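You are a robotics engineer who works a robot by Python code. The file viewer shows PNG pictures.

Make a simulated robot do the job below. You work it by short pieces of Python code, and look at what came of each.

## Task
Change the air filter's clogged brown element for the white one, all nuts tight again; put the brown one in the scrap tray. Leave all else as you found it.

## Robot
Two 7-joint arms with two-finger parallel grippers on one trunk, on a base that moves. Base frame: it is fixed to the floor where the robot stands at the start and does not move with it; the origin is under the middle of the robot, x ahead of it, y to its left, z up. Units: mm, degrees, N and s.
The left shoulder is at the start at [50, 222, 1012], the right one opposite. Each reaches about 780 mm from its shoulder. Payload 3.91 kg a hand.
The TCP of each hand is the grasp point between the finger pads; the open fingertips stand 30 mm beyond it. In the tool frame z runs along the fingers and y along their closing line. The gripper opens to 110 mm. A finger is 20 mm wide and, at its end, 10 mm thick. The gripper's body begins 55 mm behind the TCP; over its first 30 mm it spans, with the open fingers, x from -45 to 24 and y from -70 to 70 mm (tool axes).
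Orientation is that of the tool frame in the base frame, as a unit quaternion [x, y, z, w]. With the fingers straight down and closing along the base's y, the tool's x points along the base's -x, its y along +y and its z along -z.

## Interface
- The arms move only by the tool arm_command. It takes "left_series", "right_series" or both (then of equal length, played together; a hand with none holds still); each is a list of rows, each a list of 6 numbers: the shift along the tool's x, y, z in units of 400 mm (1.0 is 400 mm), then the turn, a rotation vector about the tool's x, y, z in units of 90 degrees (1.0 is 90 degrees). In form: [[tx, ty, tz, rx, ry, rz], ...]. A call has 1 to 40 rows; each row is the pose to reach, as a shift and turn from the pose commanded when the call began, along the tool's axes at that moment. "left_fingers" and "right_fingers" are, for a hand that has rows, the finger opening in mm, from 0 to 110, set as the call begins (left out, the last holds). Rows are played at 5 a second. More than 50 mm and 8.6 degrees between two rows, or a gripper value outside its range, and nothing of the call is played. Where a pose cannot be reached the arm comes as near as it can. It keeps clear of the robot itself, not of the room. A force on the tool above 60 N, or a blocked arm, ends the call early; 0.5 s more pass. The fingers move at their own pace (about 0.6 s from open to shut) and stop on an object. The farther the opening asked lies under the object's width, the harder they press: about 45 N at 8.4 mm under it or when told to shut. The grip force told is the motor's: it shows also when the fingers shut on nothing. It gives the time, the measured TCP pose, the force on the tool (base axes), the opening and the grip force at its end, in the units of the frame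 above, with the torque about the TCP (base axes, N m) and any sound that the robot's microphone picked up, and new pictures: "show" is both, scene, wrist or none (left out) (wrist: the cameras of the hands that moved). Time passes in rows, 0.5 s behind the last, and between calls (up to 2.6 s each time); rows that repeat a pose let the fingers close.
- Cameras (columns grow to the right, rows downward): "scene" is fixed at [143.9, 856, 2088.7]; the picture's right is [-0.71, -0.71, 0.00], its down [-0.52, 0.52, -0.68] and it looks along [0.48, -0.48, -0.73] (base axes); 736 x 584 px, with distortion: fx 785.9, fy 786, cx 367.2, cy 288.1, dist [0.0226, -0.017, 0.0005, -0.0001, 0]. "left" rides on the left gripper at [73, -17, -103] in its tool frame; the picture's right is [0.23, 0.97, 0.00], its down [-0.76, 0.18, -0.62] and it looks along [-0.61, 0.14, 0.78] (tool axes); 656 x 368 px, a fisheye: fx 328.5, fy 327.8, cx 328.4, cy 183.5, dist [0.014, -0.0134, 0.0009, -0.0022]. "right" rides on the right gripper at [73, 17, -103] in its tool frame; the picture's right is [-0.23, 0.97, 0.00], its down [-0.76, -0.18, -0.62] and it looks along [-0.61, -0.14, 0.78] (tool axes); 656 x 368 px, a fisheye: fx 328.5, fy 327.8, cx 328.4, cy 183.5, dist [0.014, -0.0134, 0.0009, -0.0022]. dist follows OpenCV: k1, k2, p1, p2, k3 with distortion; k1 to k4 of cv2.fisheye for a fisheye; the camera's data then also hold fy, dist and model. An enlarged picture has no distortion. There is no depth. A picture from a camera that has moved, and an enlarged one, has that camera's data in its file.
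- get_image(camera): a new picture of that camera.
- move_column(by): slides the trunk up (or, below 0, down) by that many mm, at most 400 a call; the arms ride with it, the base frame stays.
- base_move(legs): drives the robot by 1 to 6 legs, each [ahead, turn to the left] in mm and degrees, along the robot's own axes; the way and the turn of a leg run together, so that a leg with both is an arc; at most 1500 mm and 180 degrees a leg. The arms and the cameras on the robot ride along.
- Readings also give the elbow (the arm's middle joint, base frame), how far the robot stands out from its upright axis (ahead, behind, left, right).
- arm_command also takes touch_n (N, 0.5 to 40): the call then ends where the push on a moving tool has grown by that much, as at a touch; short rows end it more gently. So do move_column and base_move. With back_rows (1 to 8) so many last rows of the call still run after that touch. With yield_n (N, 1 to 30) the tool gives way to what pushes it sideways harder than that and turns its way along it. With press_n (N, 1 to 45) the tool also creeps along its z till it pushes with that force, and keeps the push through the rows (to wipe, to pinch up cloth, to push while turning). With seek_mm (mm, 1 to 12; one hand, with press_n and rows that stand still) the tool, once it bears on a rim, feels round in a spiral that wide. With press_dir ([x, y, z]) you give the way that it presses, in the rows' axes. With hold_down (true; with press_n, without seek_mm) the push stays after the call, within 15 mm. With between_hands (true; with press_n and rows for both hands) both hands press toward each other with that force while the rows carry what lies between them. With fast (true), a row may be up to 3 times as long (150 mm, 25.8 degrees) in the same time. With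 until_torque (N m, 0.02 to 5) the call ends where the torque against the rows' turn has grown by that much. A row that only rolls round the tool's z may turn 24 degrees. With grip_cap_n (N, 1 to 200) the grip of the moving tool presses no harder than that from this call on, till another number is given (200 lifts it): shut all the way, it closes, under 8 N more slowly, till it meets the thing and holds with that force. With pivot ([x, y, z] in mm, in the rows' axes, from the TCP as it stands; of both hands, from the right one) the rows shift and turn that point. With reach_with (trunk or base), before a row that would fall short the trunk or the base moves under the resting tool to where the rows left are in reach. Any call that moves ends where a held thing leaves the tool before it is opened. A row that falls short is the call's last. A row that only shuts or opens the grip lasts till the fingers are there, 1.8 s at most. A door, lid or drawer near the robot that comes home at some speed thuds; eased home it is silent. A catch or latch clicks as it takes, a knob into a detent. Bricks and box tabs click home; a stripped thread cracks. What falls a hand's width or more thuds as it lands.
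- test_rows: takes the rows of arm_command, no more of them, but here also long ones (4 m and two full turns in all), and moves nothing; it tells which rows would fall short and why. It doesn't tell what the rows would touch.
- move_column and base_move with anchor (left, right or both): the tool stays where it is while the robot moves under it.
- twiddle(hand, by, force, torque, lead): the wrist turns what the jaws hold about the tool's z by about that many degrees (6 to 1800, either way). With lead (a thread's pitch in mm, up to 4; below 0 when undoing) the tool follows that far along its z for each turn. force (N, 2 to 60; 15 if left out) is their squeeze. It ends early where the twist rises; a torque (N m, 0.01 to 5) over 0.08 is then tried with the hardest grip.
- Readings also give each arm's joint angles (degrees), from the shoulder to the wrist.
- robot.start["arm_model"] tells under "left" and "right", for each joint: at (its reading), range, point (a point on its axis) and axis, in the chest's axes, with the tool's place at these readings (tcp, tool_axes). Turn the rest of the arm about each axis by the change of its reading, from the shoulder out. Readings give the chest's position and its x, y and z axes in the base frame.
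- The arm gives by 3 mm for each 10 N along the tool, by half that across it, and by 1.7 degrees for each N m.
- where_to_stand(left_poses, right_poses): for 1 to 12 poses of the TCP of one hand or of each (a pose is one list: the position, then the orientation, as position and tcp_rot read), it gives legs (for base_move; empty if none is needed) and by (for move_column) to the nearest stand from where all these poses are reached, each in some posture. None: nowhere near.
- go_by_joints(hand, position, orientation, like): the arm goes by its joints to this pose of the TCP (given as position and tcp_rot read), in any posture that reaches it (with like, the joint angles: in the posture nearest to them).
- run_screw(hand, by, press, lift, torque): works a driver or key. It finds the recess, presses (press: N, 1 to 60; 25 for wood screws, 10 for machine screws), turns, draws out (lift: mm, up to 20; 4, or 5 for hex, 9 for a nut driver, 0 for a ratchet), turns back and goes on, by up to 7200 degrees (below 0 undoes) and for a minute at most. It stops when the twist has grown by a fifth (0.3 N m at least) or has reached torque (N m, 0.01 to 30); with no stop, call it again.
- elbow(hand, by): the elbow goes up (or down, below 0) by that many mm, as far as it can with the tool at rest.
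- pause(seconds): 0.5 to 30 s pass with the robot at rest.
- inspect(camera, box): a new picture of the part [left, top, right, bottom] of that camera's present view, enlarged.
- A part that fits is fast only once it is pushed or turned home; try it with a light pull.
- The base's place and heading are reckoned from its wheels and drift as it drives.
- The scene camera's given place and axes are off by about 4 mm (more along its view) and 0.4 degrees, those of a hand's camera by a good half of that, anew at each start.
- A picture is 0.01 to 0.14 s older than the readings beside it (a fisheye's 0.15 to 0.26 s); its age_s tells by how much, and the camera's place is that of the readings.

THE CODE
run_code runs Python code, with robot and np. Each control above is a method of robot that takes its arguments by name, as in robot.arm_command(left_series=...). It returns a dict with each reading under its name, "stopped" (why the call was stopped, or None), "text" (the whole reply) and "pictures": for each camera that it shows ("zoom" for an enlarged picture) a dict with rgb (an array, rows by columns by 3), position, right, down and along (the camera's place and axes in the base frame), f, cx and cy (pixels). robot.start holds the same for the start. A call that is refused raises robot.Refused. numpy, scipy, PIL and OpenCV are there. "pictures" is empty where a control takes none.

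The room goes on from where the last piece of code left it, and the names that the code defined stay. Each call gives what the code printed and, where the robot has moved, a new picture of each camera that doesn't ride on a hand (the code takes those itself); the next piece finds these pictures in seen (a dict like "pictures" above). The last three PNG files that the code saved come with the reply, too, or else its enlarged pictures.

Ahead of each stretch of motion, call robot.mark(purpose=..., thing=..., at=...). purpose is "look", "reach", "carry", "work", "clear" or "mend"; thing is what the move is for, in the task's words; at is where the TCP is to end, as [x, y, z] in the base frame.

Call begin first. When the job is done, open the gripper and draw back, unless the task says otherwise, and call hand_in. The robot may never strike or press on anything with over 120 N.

Request:
begin()

```text
The code runs in /workdir/runs/start0.
time: 0.0
left_position: [377.4, 144.1, 1242.3]
left_tcp_rot: [0.0, 1.0, 0.0, 0.001]
left_wrist_force: [0.0, 0.9, 0.0]
left_torque: [0.01, 0.02, -0.01]
left_grip_width: 110.1
left_grasp_force: 0.0
left_joint angles: [163.1, 9.4, -140.6, 55.8, -19.7, 115.2, -151.8]
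left_elbow: [151.1, 257.3, 1289.4]
right_position: [391.5, -97.4, 1197.5]
right_tcp_rot: [0.001, 1.0, 0.0, 0.001]
right_wrist_force: [0.5, -0.6, -0.4]
right_torque: [-0.03, -0.02, 0.02]
right_grip_width: 110.1
right_grasp_force: 0.1
right_joint angles: [146.1, 15.5, -106.2, 62.0, -41.4, 115.2, -130.1]
right_elbow: [218.5, -283.1, 1249.7]
trunk travel left (down, up): [-254.0, 228.0]
robot x, y, heading: [-3.3, -1.8, -0.1]
stands out: [440.0, 293.0, 330.0, 355.0]
chest position: [0.2, 0.5, 1012.8]
chest axes: [[1.0, 0.0, 0.0], [0.0, 1.0, 0.0], [0.0, 0.0, 1.0]]
at 0 s; pictures: scene
```

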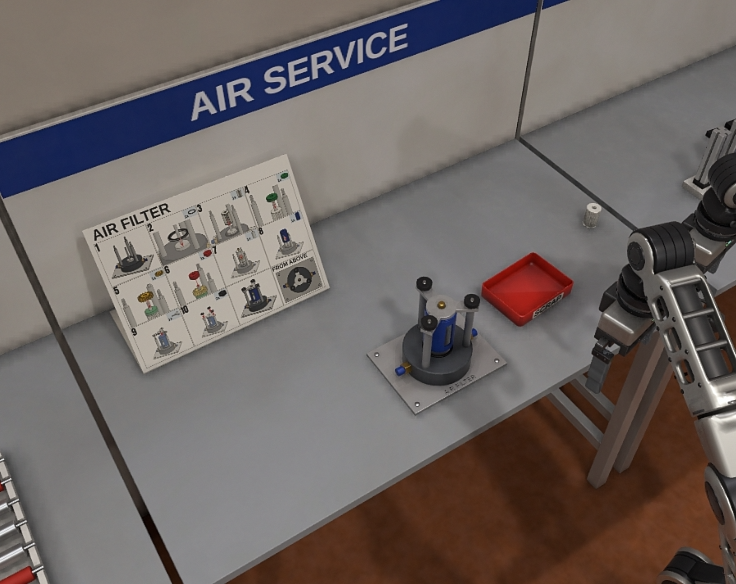

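```python
from PIL import Image
import cv2, json
print(robot.start.keys())
print(robot.start['arm_model'])
def save(p,name,scale=1):
    im=Image.fromarray(p['rgb'])
    if scale!=1: im=im.resize((int(im.width*scale),int(im.height*scale)),Image.LANCZOS)
    im.save(name)
r=robot.inspect(camera='scene',box=[75,145,335,380]); save(r['pictures']['zoom'],'card.png'); print(r['text']); print({k:v for k,v in r['pictures']['zoom'].items() if k!='rgb'})
r=robot.inspect(camera='scene',box=[360,260,520,420]); save(r['pictures']['zoom'],'filter.png')
r=robot.inspect(camera='scene',box=[470,180,630,340]); save(r['pictures']['zoom'],'tray.png')
```

```text
dict_keys(['stopped', 'text', 'time', 'left_position', 'left_tcp_rot', 'left_wrist_force', 'left_torque', 'left_grip_width', 'left_grasp_force', 'left_joint angles', 'left_elbow', 'right_position', 'right_tcp_rot', 'right_wrist_force', 'right_torque', 'right_grip_width', 'right_grasp_force', 'right_joint angles', 'right_elbow', 'trunk travel left (down, up)', 'robot x, y, heading', 'stands out', 'chest position', 'chest axes', 'pictures', 'arm_model'])
{'left': {'at': [163.12, 9.39, -140.62, 55.79, -19.66, 115.16, -151.79], 'range': [[-66.0, 170.0], [-23.0, 147.0], [-147.0, 147.0], [2.0, 144.0], [-164.0, 164.0], [-115.0, 115.0], [-172.0, 172.0]], 'point': [[50.0, 157.8, 0.0], [50.0, 222.2, 0.0], [75.6, 236.8, 84.3], [150.7, 258.3, 278.4], [220.3, 228.8, 334.8], [376.5, 145.4, 418.5], [376.6, 145.3, 363.5]], 'axis': [[0.0, -1.0, 0.0], [-0.9569, 0.0, 0.2904], [-0.2865, -0.1632, -0.9441], [0.5704, 0.7626, -0.3049], [-0.7977, 0.4258, -0.4271], [0.4713, 0.882, -0.0008], [-0.0015, 0.0017, 1.0]], 'slides': [False, False, False, False, False, False, False], 'tcp': [376.8, 145.0, 228.5], 'tool_axes': [[-1.0, -0.0017, -0.0015], [-0.0017, 1.0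, -0.0017], [0.0015, -0.0017, -1.0]]}, 'right': {'at': [146.05, 15.5, -106.19, 61.98, -41.41, 115.16, -130.1], 'range': [[-66.0, 170.0], [-23.0, 147.0], [-147.0, 147.0], [2.0, 144.0], [-164.0, 164.0], [-115.0, 115.0], [-172.0, 172.0]], 'point': [[50.0, -157.8, 0.0], [50.0, -222.2, 0.0], [98.0, -246.1, 71.4], [217.6, -283.2, 239.0], [277.4, -232.9, 291.9], [391.7, -97.5, 375.3], [391.7, -97.5, 320.3]], 'axis': [[0.0, -1.0, 0.0], [0.8295, 0.0, -0.5585], [0.5382, -0.2672, 0.7994], [-0.755, 0.2687, 0.5981], [0.5835, 0.6915, 0.4259], [-0.7641, 0.6451, -0.0005], [0.0009, 0.0003, -1.0]], 'slides': [False, False, False, False, False, False, False], 'tcp': [391.8, -97.4, 185.3], 'tool_axes': [[-1.0, 0.0013, -0.0009], [0.0013, 1.0, 0.0003], [0.0009, 0.0003, -1.0]]}}
2.48 times; it has an f, cx and cy of its own
{'position': array([ 143.9,  856. , 2088.7]), 'right': array([-0.7072, -0.707 ,  0.    ]), 'down': array([-0.5164,  0.5166, -0.683 ]), 'along': array([ 0.4829, -0.483 , -0.7305]), 'f': 1948.6, 'cx': 769.0, 'cy': 354.5, 'age_s': 0.12}
at 0 s; pictures: card.png, filter.png, tray.png
```

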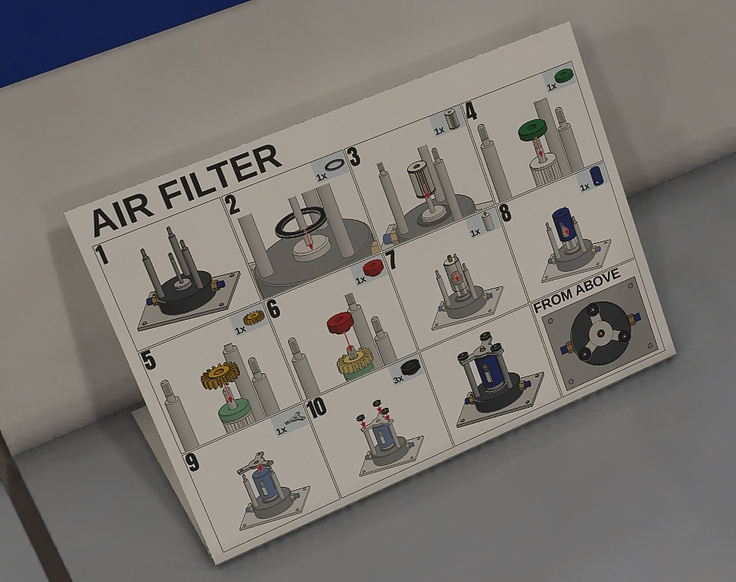

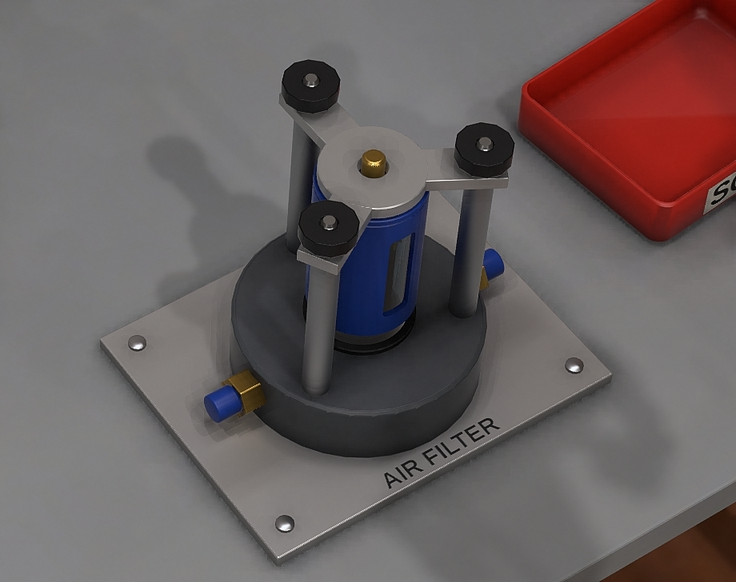

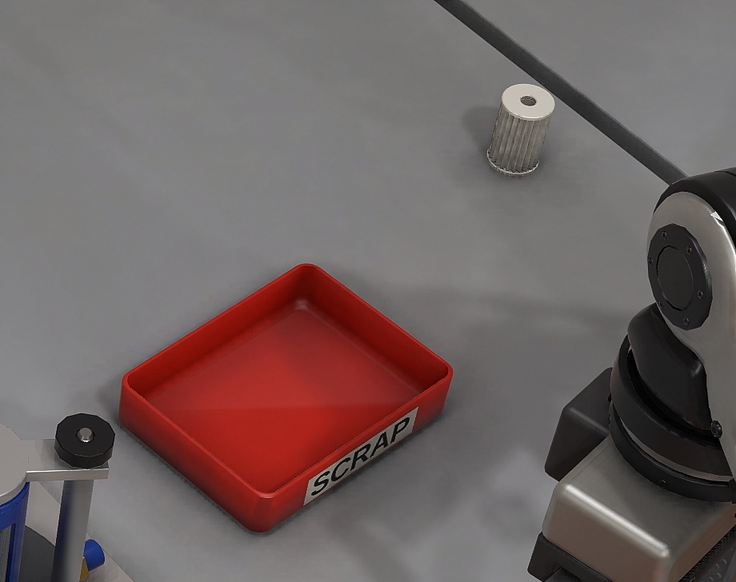

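```python
r=robot.inspect(camera='scene',box=[100,190,220,310]); save(r['pictures']['zoom'],'c1.png',1.5)
r=robot.inspect(camera='scene',box=[195,160,315,280]); save(r['pictures']['zoom'],'c2.png',1.5)
r=robot.inspect(camera='scene',box=[120,265,240,375]); save(r['pictures']['zoom'],'c3.png',1.5)
```

```text
at 0 s; pictures: c1.png, c2.png, c3.png
```

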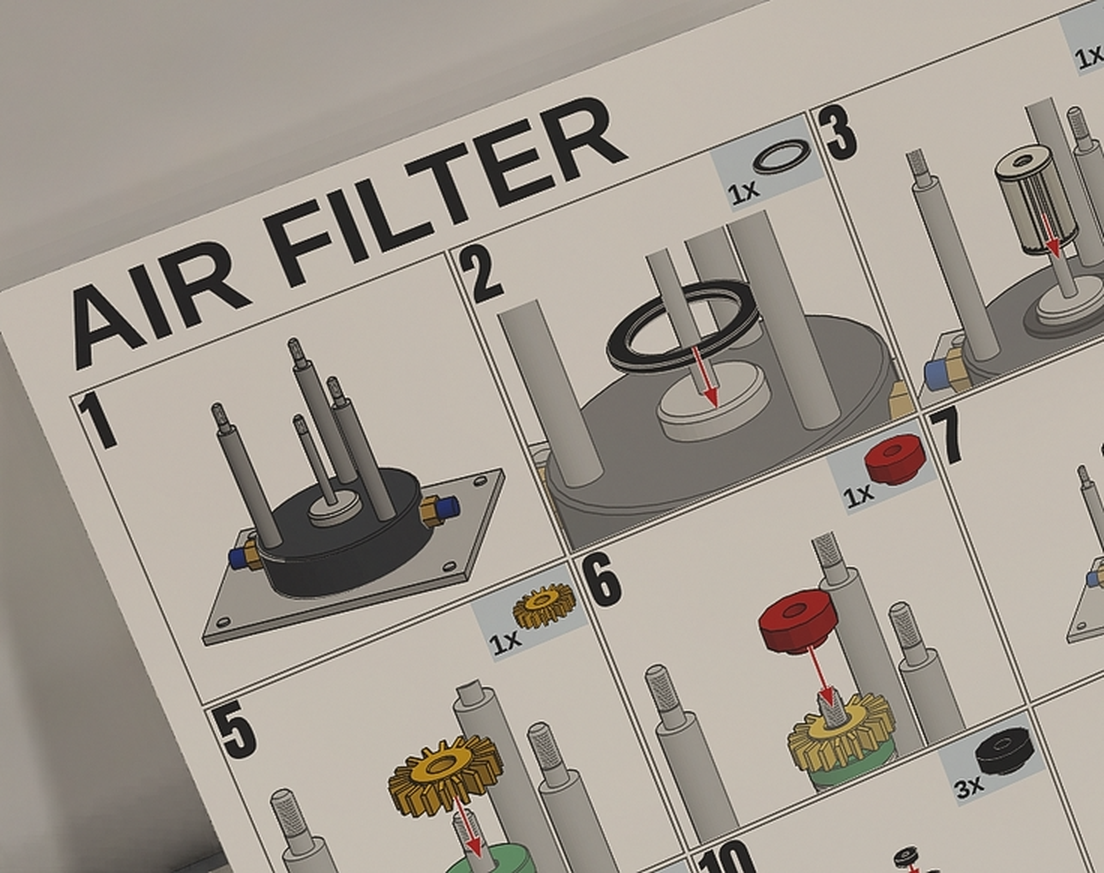

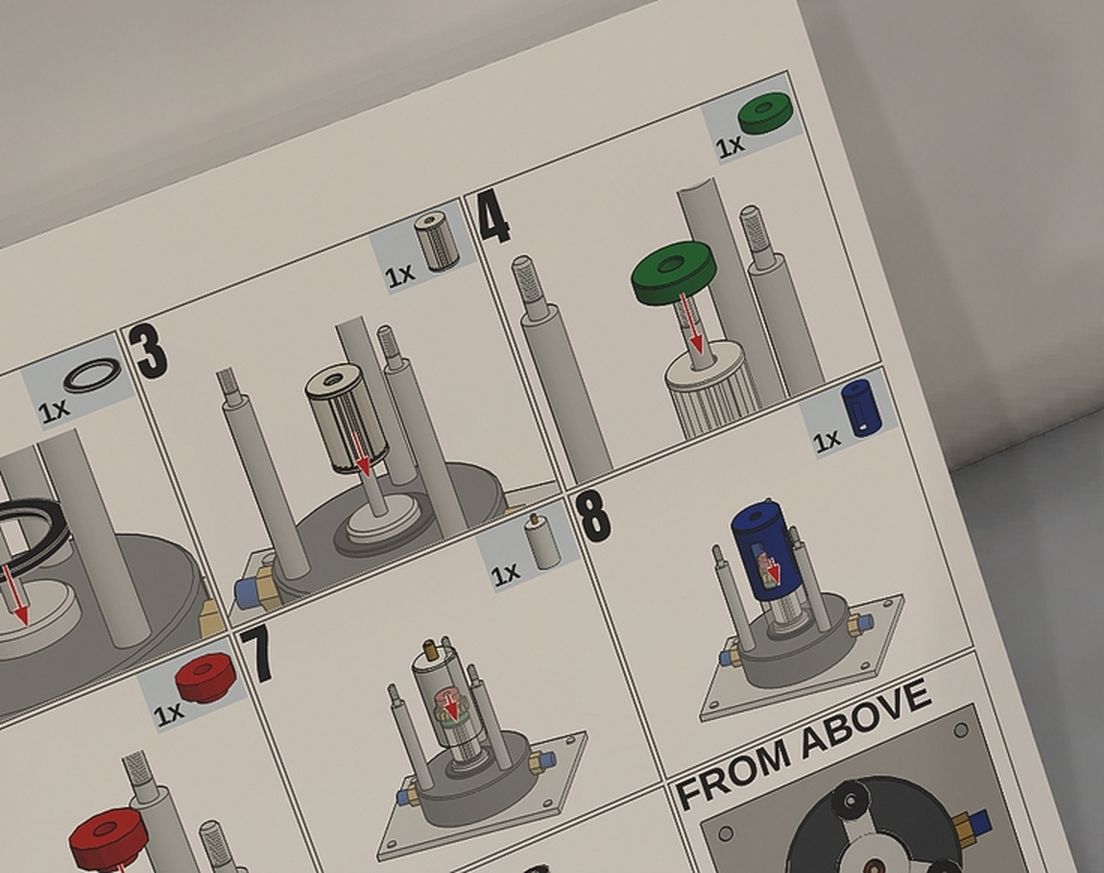

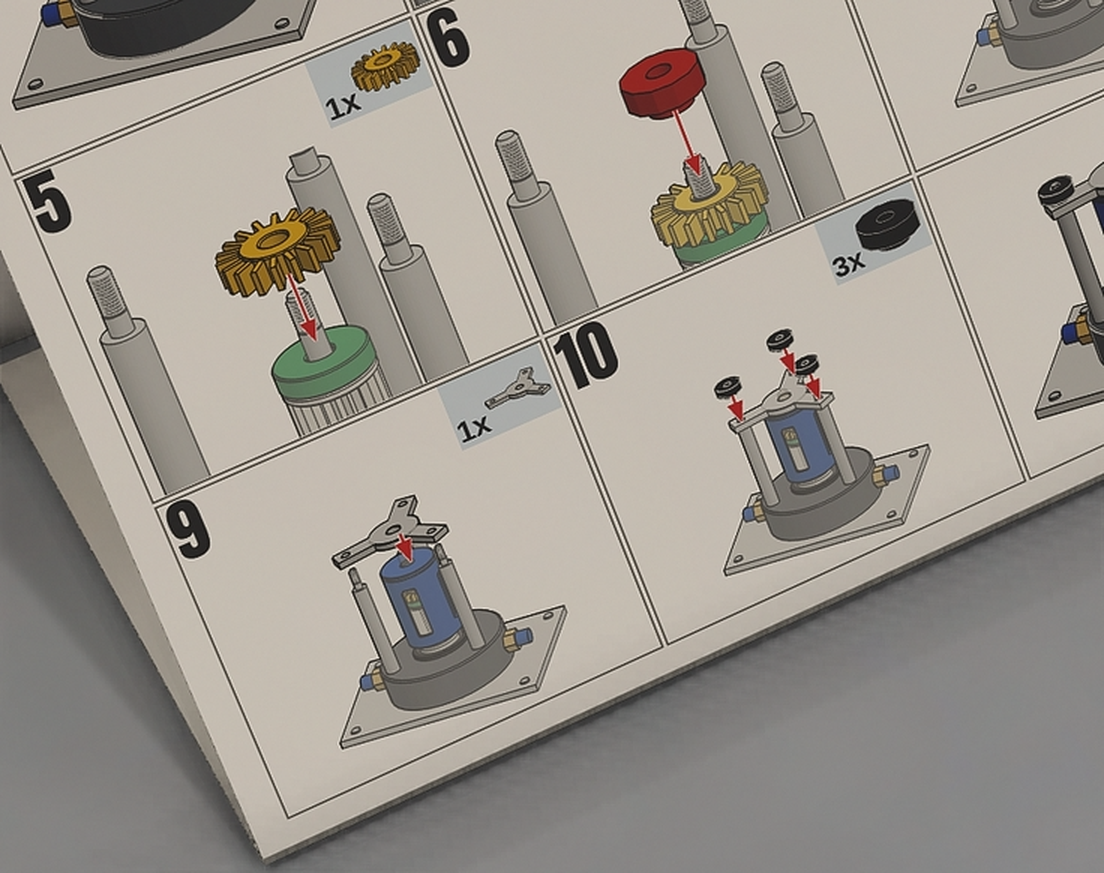

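```python
r=robot.inspect(camera='scene',box=[215,220,335,330]); save(r['pictures']['zoom'],'c4.png',1.5)
L0=robot.get_image(camera='left'); R0=robot.get_image(camera='right')
save(L0['pictures']['left'],'l.png',1.5); save(R0['pictures']['right'],'r.png',1.5)
for p in (L0['pictures']['left'],R0['pictures']['right'],robot.start['pictures']['scene']): print({k:v for k,v in p.items() if k!='rgb'})
```

```text
{'position': array([ 304.8,  128.5, 1343.5]), 'right': array([-0.2288,  0.9735, -0.0018]), 'down': array([0.7611, 0.18  , 0.6231]), 'along': array([ 0.6069,  0.1413, -0.7821]), 'f': 328.5, 'cx': 328.4, 'cy': 183.5, 'fy': 327.8, 'dist': array([ 0.014 , -0.0134,  0.0009, -0.0022]), 'model': 'fisheye', 'age_s': 0.203}
{'position': array([ 318.5,  -79.6, 1301.3]), 'right': array([0.2286, 0.9735, 0.0014]), 'down': array([ 0.7607, -0.1796,  0.6237]), 'along': array([ 0.6074, -0.1416, -0.7817]), 'f': 328.5, 'cx': 328.4, 'cy': 183.5, 'fy': 327.8, 'dist': array([ 0.014 , -0.0134,  0.0009, -0.0022]), 'model': 'fisheye', 'age_s': 0.18}
{'position': array([ 143.9,  856. , 2088.7]), 'right': array([-0.7072, -0.707 ,  0.    ]), 'down': array([-0.5164,  0.5166, -0.683 ]), 'along': array([ 0.4829, -0.483 , -0.7305]), 'f': 785.9, 'cx': 367.2, 'cy': 288.1, 'fy': 786.0, 'dist': array([ 0.0226, -0.017 ,  0.0005, -0.0001,  0.    ]), 'model': 'radial', 'age_s': 0.12}
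at 0 s; pictures: c4.png, l.png, r.png
```

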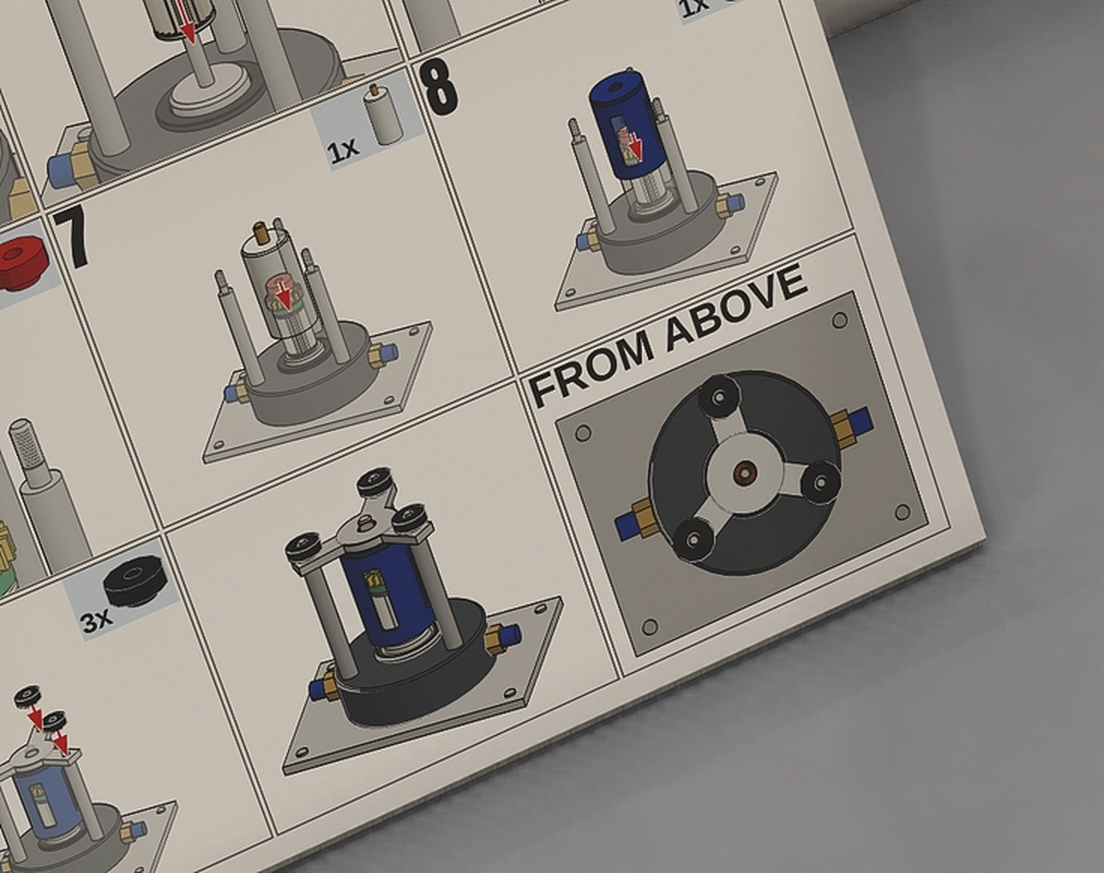

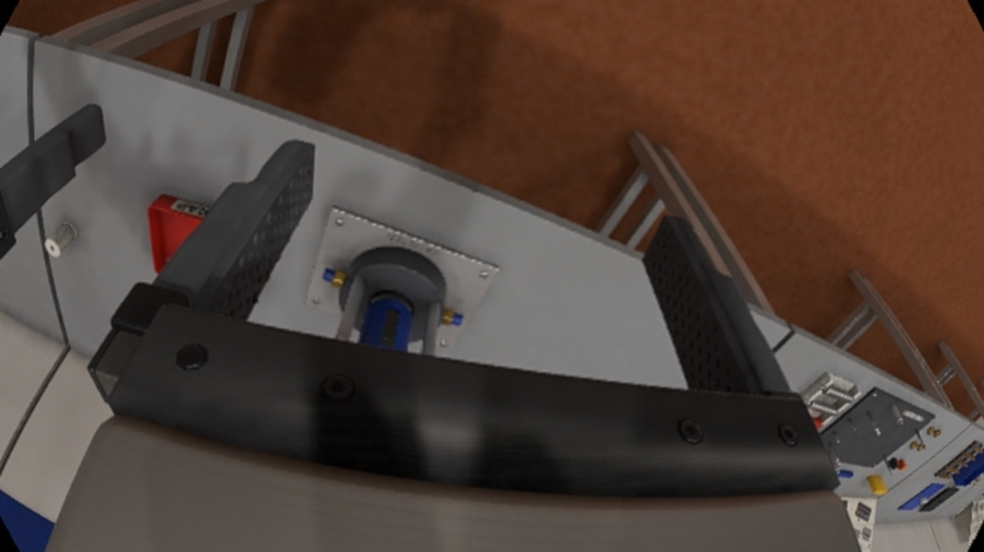

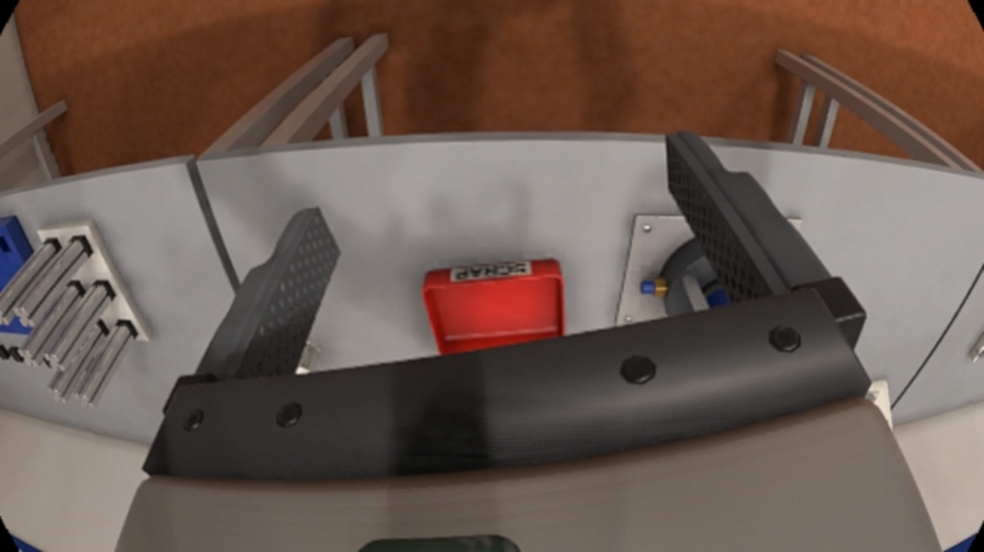

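```python
from scipy.spatial.transform import Rotation as Rot
from scipy.optimize import least_squares
def ray(p,u,v):
    f=p['f']; fy=p.get('fy',f)
    m=p.get('model',None)
    if m=='fisheye':
        K=np.array([[f,0,p['cx']],[0,fy,p['cy']],[0,0,1.]])
        x,y=cv2.fisheye.undistortPoints(np.array([[[u,v]]],float),K,np.array(p['dist'],float))[0,0]
    elif m=='radial':
        K=np.array([[f,0,p['cx']],[0,fy,p['cy']],[0,0,1.]])
        x,y=cv2.undistortPoints(np.array([[[u,v]]],float),K,np.array(p['dist'],float))[0,0]
    else:
        x,y=(u-p['cx'])/f,(v-p['cy'])/fy
    d=x*np.array(p['right'])+y*np.array(p['down'])+np.array(p['along'])
    return np.array(p['position'],float),d/np.linalg.norm(d)
def proj(p,X):
    X=np.atleast_2d(np.array(X,float))-np.array(p['position'])
    Rm=np.array([p['right'],p['down'],p['along']])
    c=X@np.linalg.inv(Rm)
    f=p['f']; fy=p.get('fy',f); m=p.get('model',None)
    K=np.array([[f,0,p['cx']],[0,fy,p['cy']],[0,0,1.]])
    if m=='fisheye':
        return cv2.fisheye.projectPoints(c[None],np.zeros(3),np.zeros(3),K,np.array(p['dist'],float))[0][0]
    if m=='radial':
        return cv2.projectPoints(c,np.zeros(3),np.zeros(3),K,np.array(p['dist'],float))[0][:,0]
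    return np.c_[c[:,0]/c[:,2]*f+p['cx'],c[:,1]/c[:,2]*fy+p['cy']]
def onz(p,u,v,z):
    o,d=ray(p,u,v); return o+d*(z-o[2])/d[2]
def tri(obs):
    A=np.zeros((3,3)); b=np.zeros(3); rs=[]
    for p,u,v in obs:
        o,d=ray(p,u,v); M=np.eye(3)-np.outer(d,d); A+=M; b+=M@o; rs.append((o,M))
    X=np.linalg.solve(A,b)
    return X,[round(float(np.linalg.norm(M@(X-o))),2) for o,M in rs]
np.set_printoptions(precision=2,suppress=True)
def zoom(cam,box,name=None,scale=1):
    p=robot.inspect(camera=cam,box=[int(b) for b in box])['pictures']['zoom']
    if name: save(p,name,scale)
    return p
SZ=zoom('scene',[360,260,520,420])
LZ=zoom('left',[190,120,350,250],'lz.png'); RZ=zoom('right',[390,120,550,230],'rz.png')
print({k:v for k,v in LZ.items() if k!='rgb'},LZ['rgb'].shape)
SZ2=zoom('scene',[395,265,495,365],'sz2.png',1.5)
```

```text
{'position': array([ 304.8,  128.5, 1343.5]), 'right': array([-0.23,  0.97, -0.  ]), 'down': array([0.76, 0.18, 0.62]), 'along': array([ 0.61,  0.14, -0.78]), 'f': 1261.4, 'cx': 571.9, 'cy': 321.4, 'age_s': 0.203} (656, 656, 3)
at 0 s; pictures: lz.png, rz.png, sz2.png
```

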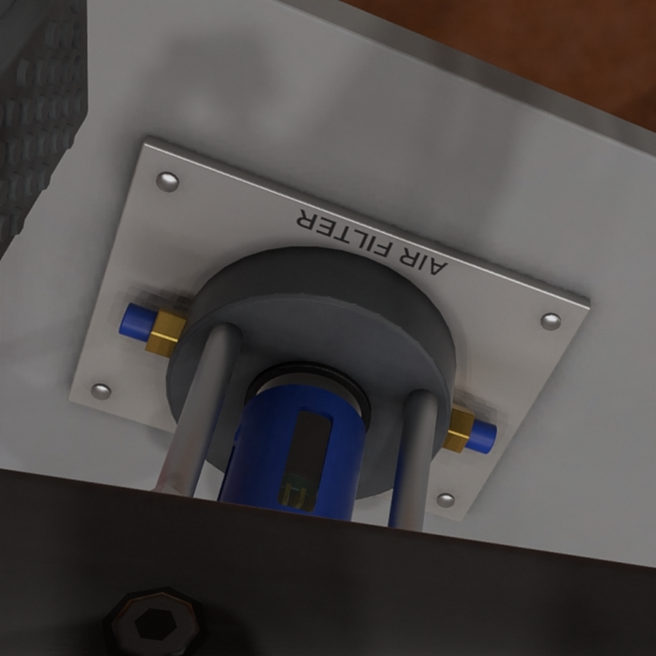

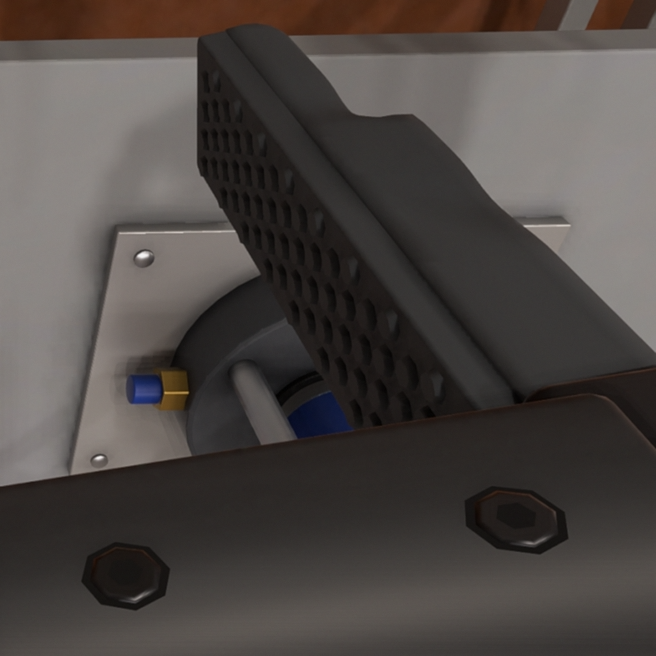

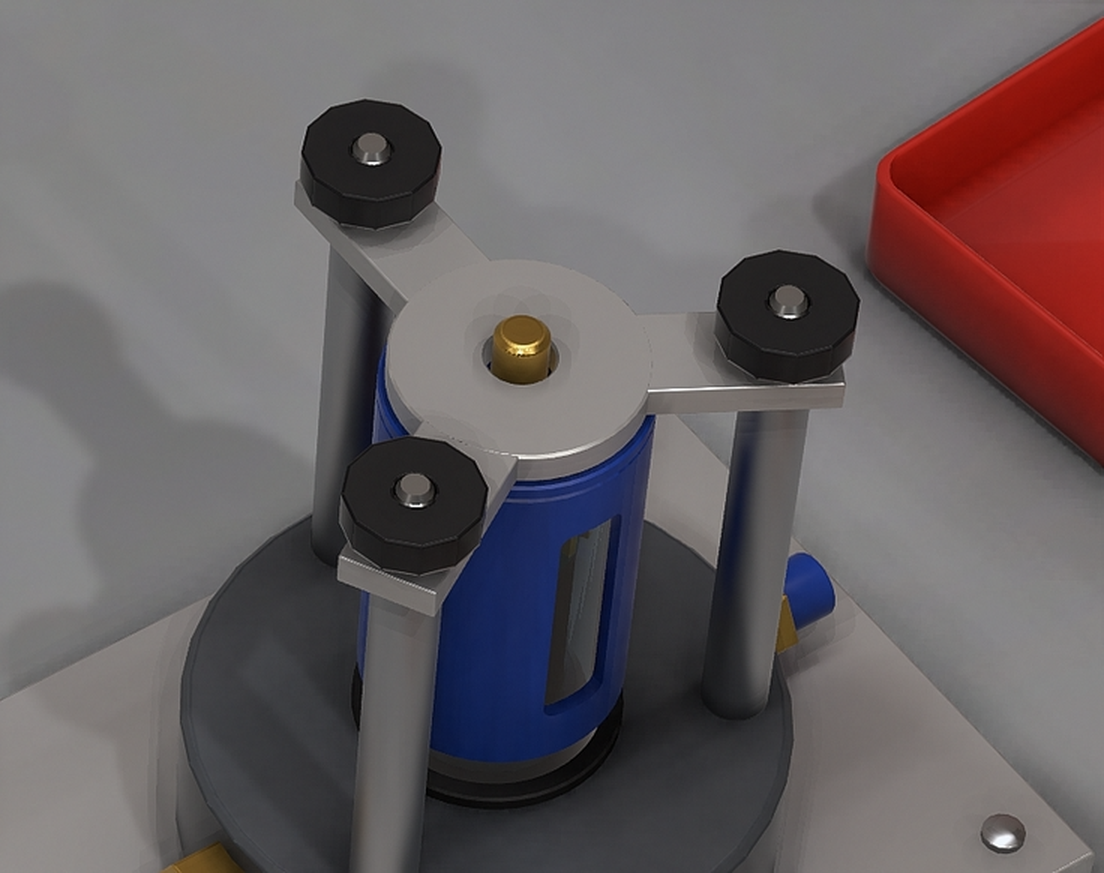

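```python
NR=tri([(SZ,574,365),(LZ,167,182),(RZ,144,258)]); print(NR)
NL=tri([(SZ,285,523),(LZ,550,321)]); print(NL)
FL=tri([(SZ,137,343),(LZ,445,499)]); print(FL)
FR=tri([(RZ,99,460),(LZ,101,391)]); print(FR)
print(tri([(LZ,167,182),(RZ,144,258)]))
C=(NR[0]+FL[0])/2; print(C,(NL[0]+FR[0])/2)
# centre pin: intersect ray w/ vertical line
def onvert(p,u,v,xy):
    o,d=ray(p,u,v); t=np.dot(np.array(xy)-o[:2],d[:2])/np.dot(d[:2],d[:2]); return o+t*d
print('pin',onvert(SZ2,521/1.5,333/1.5,C[:2]))
for z in (1020,1040,1060):
    print(z,[onz(SZ2,u/1.5,v/1.5,z) for u,v in((371,147),(789,298),(414,488))])
```

```text
(array([627.84,  19.56, 879.93]), [4.13, 5.16, 4.7])
(array([667.33, 201.15, 882.42]), [2.22, 2.22])
(array([800.83, 172.62, 881.05]), [3.92, 3.92])
(array([775.26,  -7.85, 860.63]), [2.99, 2.99])
(array([638.02,  21.08, 863.33]), [2.82, 2.82])
[714.33  96.09 880.49] [721.3   96.65 871.52]
pin [ 715.19   96.74 1043.14]
1020 [array([ 786.11,   62.27, 1020.  ]), array([ 694.53,   32.64, 1020.  ]), array([ 715.08,  127.61, 1020.  ])]
1040 [array([ 774.09,   77.13, 1040.  ]), array([ 684.23,   48.05, 1040.  ]), array([ 704.39,  141.25, 1040.  ])]
1060 [array([ 762.07,   91.98, 1060.  ]), array([ 673.92,   63.46, 1060.  ]), array([ 693.7 ,  154.88, 1060.  ])]
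at 0 s; pictures: none, as the robot has not moved
```

```python
S0=robot.start['pictures']['scene']; Lp=L0['pictures']['left']; Rp=R0['pictures']['right']
for n,(u,v) in dict(e1=(205,583),e2=(400,474),e3=(585,368),seamR=(520,140),seamR2=(632,228),seamL=(75,345),seamL2=(180,580),white=(591,224),trayA=(484,297),trayB=(525,326),trayC=(573,297),cardA=(145,373),cardB=(329,290)).items():
    print(n,onz(S0,u,v,873))
for n,(u,v) in dict(a=(200/1.5,160/1.5),b=(500/1.5,140/1.5),c=(900/1.5,162/1.5)).items(): print('R edge',onz(Rp,u,v,858))
for n,(u,v) in dict(a=(40/1.5,42/1.5),b=(478/1.5,190/1.5),c=(790/1.5,332/1.5)).items(): print('L edge',onz(Lp,u,v,858))
print('white L',onz(Lp,67/1.5,232/1.5,858))
print('legs floor',onz(S0,597,484,0),onz(Rp,375/1.5,137/1.5,0))
zoom('scene',[536,400,736,584],'base.png')
zoom('scene',[560,180,660,280],'wh.png')
zoom('left',[0,110,90,200],'lw.png')
```

```text
e1 [680.82 677.58 873.  ]
e2 [595.79 323.69 873.  ]
e3 [500.96 -95.83 873.  ]
seamR [1038.11 -593.08  873.  ]
seamR2 [ 653.91 -506.23  873.  ]
seamL [1247.43  569.61  873.  ]
seamL2 [712.41 702.29 873.  ]
white [ 727.4  -451.95  873.  ]
trayA [ 756.52 -102.74  873.  ]
trayB [647.4  -99.43 873.  ]
trayC [ 625.02 -234.3   873.  ]
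cardA [1091.54  511.49  873.  ]
cardB [1000.73  113.13  873.  ]
R edge [ 432.16 -434.38  858.  ]
R edge [ 502.04 -114.77  858.  ]
R edge [603.68 373.38 858.  ]
L edge [ 443.45 -432.55  858.  ]
L edge [566.56 172.44 858.  ]
L edge [685.27 707.95 858.  ]
white L [ 750.3  -450.44  858.  ]
legs floor [ 488.44 -445.23    0.  ] [ 758.69 -526.82    0.  ]
at 0 s; pictures: base.png, wh.png, lw.png
```

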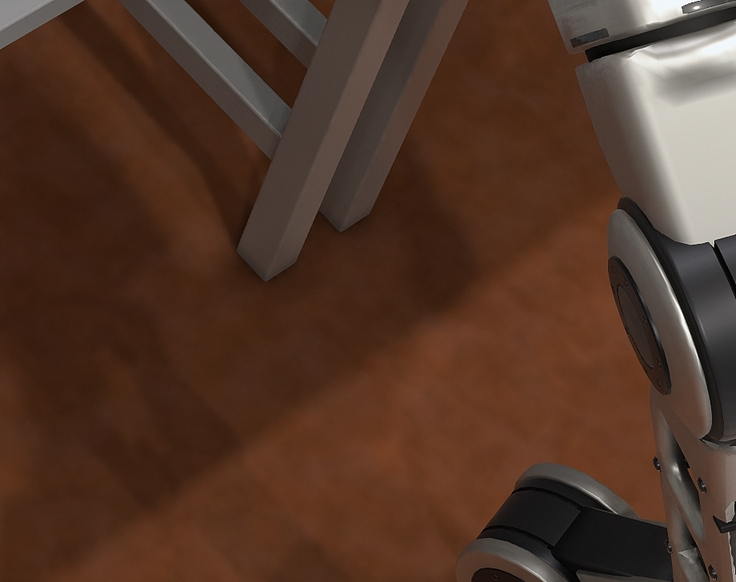

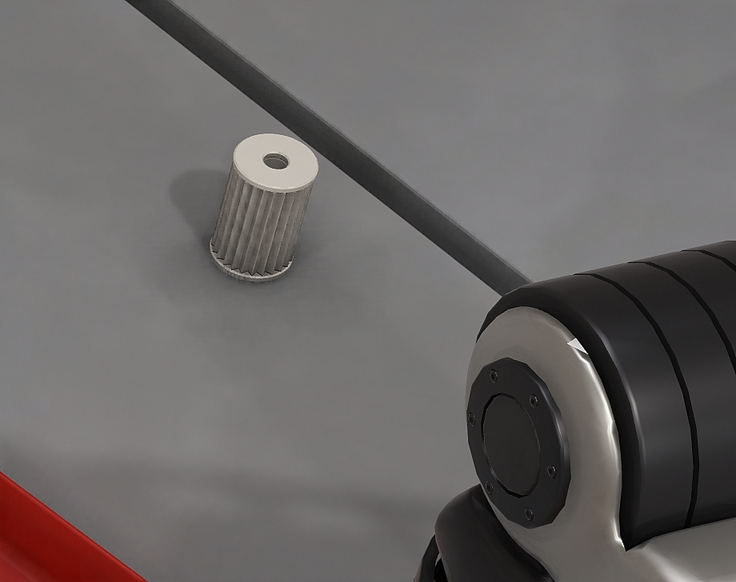

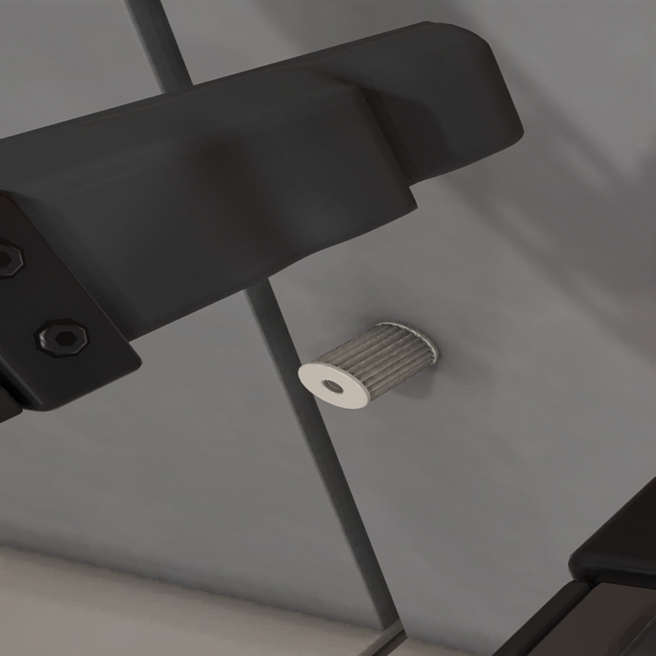

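```python
robot.mark(purpose='reach',thing='air filter',at=[592,141,1197])
r=robot.move_column(by=200,anchor='both'); print(r['text'])
r=robot.base_move(legs=[[211,27.3]]); print(r['text'])
last=r
```

```text
time: 3.5
left_position: [377.6, 145.4, 1239.5]
left_tcp_rot: [0.0, 1.0, 0.0, 0.0]
left_wrist_force: [-0.1, -0.7, -1.0]
left_torque: [0.0, 0.0, 0.03]
left_grip_width: 110.1
left_grasp_force: 0.1
left_joint angles: [164.0, 19.2, -145.9, 101.7, -25.4, 76.3, -142.9]
left_elbow: [144.6, 310.5, 1479.7]
right_position: [391.9, -97.0, 1197.1]
right_tcp_rot: [0.001, 1.0, 0.0, 0.0]
right_wrist_force: [0.2, 0.0, -0.2]
right_torque: [0.0, 0.01, 0.0]
right_grip_width: 110.1
right_grasp_force: 0.1
right_joint angles: [135.8, 27.9, -113.5, 100.8, -51.0, 84.8, -117.4]
right_elbow: [245.9, -344.2, 1397.2]
trunk travel left (down, up): [-454.0, 28.0]
robot x, y, heading: [-3.3, -1.8, -0.1]
stands out: [438.0, 293.0, 377.0, 413.0]
chest position: [0.4, -0.6, 1210.9]
chest axes: [[1.0, 0.0, 0.0], [0.0, 1.0, 0.0], [0.0, 0.0, 1.0]]
time: 5.5
left_position: [464.8, 357.2, 1240.6]
left_tcp_rot: [-0.246, 0.969, -0.001, 0.0]
left_wrist_force: [0.4, 0.4, 0.0]
left_torque: [0.02, 0.03, 0.04]
left_grip_width: 110.1
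left_grasp_force: 0.0
left_joint angles: [164.0, 19.3, -145.8, 101.7, -25.4, 76.4, -142.8]
left_elbow: [183.4, 393.5, 1482.0]
right_position: [593.2, 151.0, 1197.1]
right_tcp_rot: [-0.245, 0.97, 0.0, -0.001]
right_wrist_force: [0.3, 0.1, 0.2]
right_torque: [0.0, 0.0, 0.01]
right_grip_width: 110.1
right_grasp_force: 0.1
right_joint angles: [135.8, 28.0, -113.4, 100.7, -51.0, 85.0, -117.5]
right_elbow: [579.1, -136.9, 1398.9]
trunk travel left (down, up): [-453.0, 30.0]
robot x, y, heading: [197.2, 49.6, 28.6]
stands out: [438.0, 293.0, 378.0, 413.0]
chest position: [201.5, 51.2, 1210.3]
chest axes: [[0.8799, 0.4752, -0.0005], [-0.4752, 0.8799, -0.0002], [0.0003, 0.0004, 1.0]]
at 6 s; pictures: scene
```

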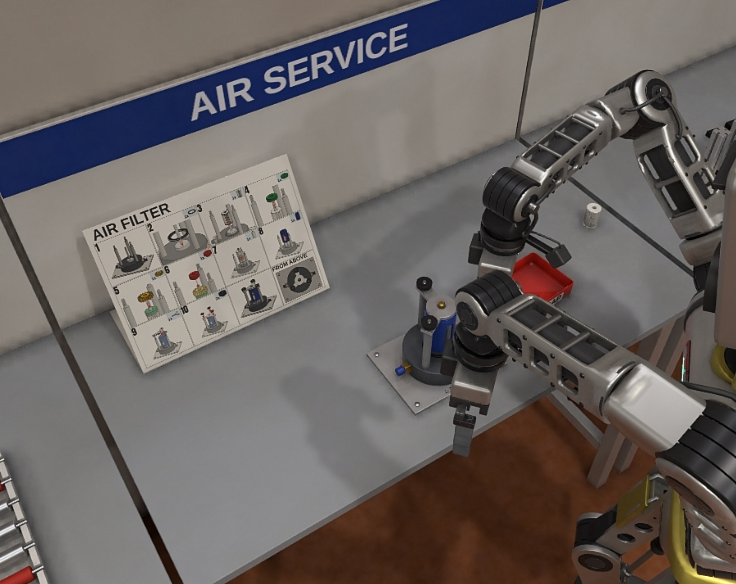

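```python
R1=robot.get_image(camera='right')['pictures']['right']; L1=robot.get_image(camera='left')['pictures']['left']
save(R1,'r.png',1.5); save(L1,'l.png',1.5)
def down(yaw):
    # tool pointing down; yaw 0 = tool x along -X
    return Rot.from_euler('z',yaw,degrees=True)*Rot.from_quat([0,1,0,0])
cmd={h:(np.array(last[h+'_position']),Rot.from_quat(last[h+'_tcp_rot'])) for h in('left','right')}
def row(h,P,R):
    p0,R0_=cmd[h]
    return list(R0_.inv().apply(np.array(P,float)-p0)/400)+list((R0_.inv()*R).as_rotvec(degrees=True)/90)
def T(h,poses):
    return robot.test_rows(**{h+'_series':[row(h,*p) for p in poses]})['text']
Y0=-12.3
print(T('right',[([718,96,1180],down(Y0)),([718,96,960],down(Y0)),([718,96,1100],down(Y0)),([690,-168,1000],down(Y0)),([740,-451,1000],down(Y0)),([740,-451,910],down(Y0))]))
print(T('right',[([718,-96,1100],down(Y0)),([830,-96,890],down(Y0)),([570,-96,890],down(Y0)),([560,-330,890],down(Y0)),([560,-330,1100],down(Y0)),([740,280,1100],down(Y0)),([740,280,890],down(Y0))]))
def lookpose(az,dist,zc,pitch,C=np.array([718,96])):
    d=-np.array([np.cos(np.radians(az)),np.sin(np.radians(az)),0])
    R=Rot.from_euler('z',az+180,degrees=True)*Rot.from_euler('y',-pitch,degrees=True)*Rot.from_quat([0,1,0,0])
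    cam=np.r_[C-d[:2]*dist,zc]
    return cam-R.apply([73,-17,-103]),R
for az in (125,135,145):
    P,R=lookpose(az,390,1050,58); print(az,P,R.apply([0,0,1]),R.apply([-.61,.14,.78]))
    print(T('left',[(P,R)]))
```

```text
right hand would fall short: row 5, 6 (row 5: joint 7 at its end (1 is at the shoulder); short by 6.0 mm and 0.0 degrees; another posture of the arm reaches the last pose; with reach_with the robot looks for a place from which the rows are in reach)
every row is in reach
125 [ 580.52  321.98 1057.33] [ 0.49 -0.69 -0.53] [ 0.68 -0.73  0.1 ]
left hand would fall short: row 1 (row 1: joint 7 at its end (1 is at the shoulder); short by 62.0 mm and 30.0 degrees; another posture of the arm reaches the last pose; with reach_with the robot looks for a place from which the rows are in reach)
135 [ 543.37  294.67 1057.33] [ 0.6  -0.6  -0.53] [ 0.8 -0.6  0.1]
left hand would fall short: row 1 (row 1: joint 7 at its end (1 is at the shoulder); short by 25.0 mm and 11.0 degrees; another posture of the arm reaches the last pose; with reach_with the robot looks for a place from which the rows are in reach)
145 [ 511.52  261.33 1057.33] [ 0.69 -0.49 -0.53] [ 0.89 -0.45  0.1 ]
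every row is in reach
at 6 s; pictures: scene, r.png, l.png
```

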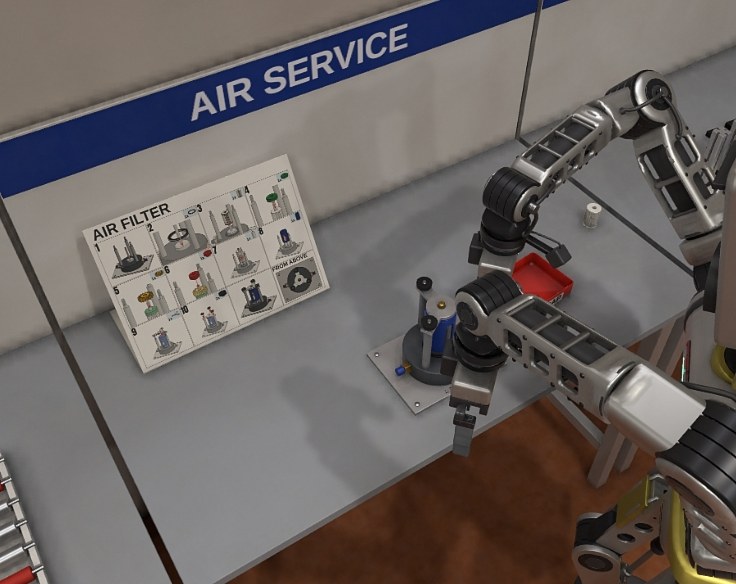

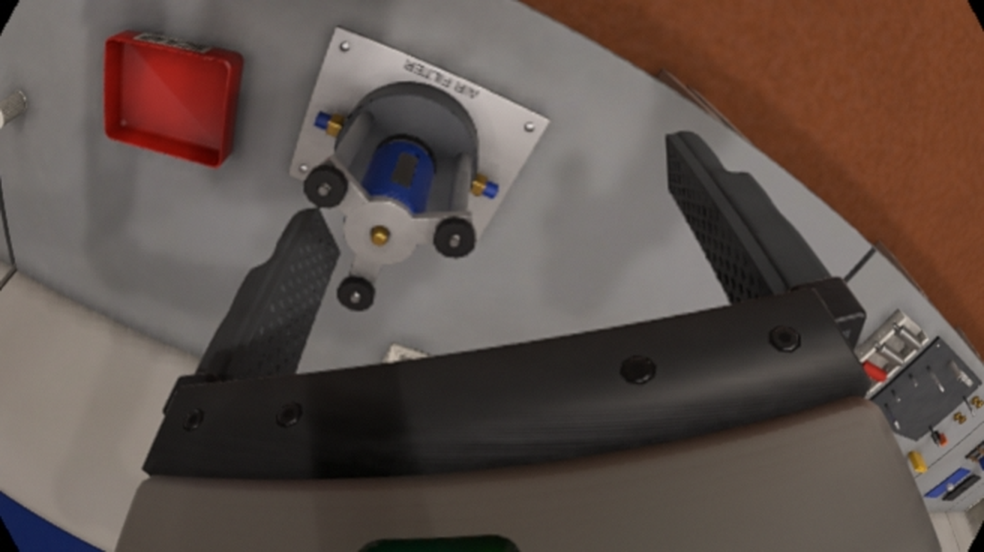

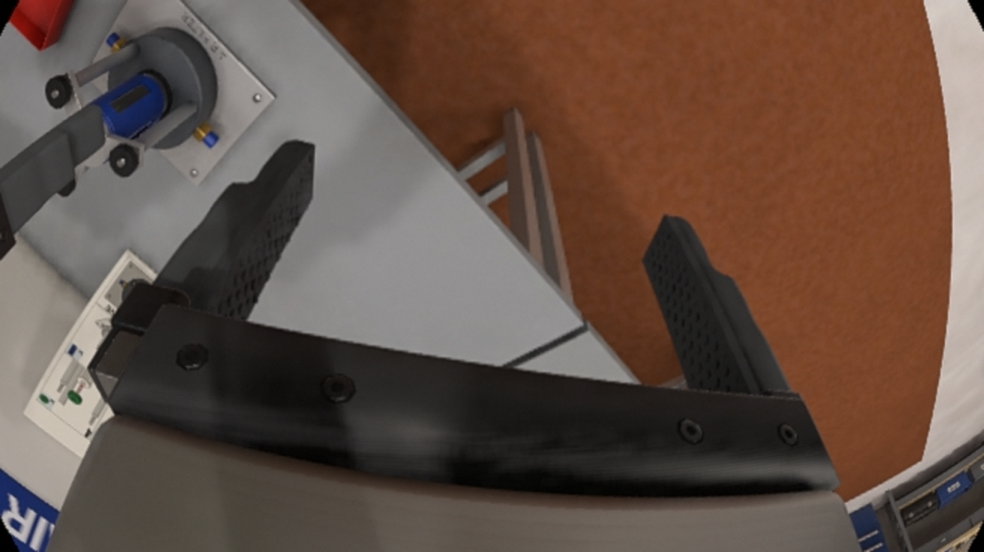

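```python
R1z=zoom('right',[190,100,330,215],'rz.png',1.5)
R1b=zoom('right',[185,10,375,140],'rb.png',1.5)
L1z=zoom('left',[20,0,190,135],'lz.png',1.5)
AM=robot.start['arm_model']
def fk(h,q,chest=None):
    m=AM[h]; Rm=Rot.identity(); t=np.zeros(3); pts=[]
    for i in range(7):
        a=np.array(m['axis'][i]); p=np.array(m['point'][i])
        Ri=Rot.from_rotvec(a/np.linalg.norm(a)*np.radians(q[i]-m['at'][i]))
        pts.append(Rm.apply(p)+t)
        t=Rm.apply(p-Ri.apply(p))+t; Rm=Rm*Ri
    return Rm.apply(m['tcp'])+t, Rm*Rot.from_matrix(np.array(m['tool_axes']).T), pts
A=np.array(last['chest axes']).T
for h in('left','right'):
    p,R,_=fk(h,last[h+'_joint angles']); print(A@p+last['chest position'],last[h+'_position'])
```

```text
[ 464.18  357.79 1239.73] [464.8, 357.2, 1240.6]
[ 592.78  151.83 1196.9 ] [593.2, 151.0, 1197.1]
at 6 s; pictures: rz.png, rb.png, lz.png
```

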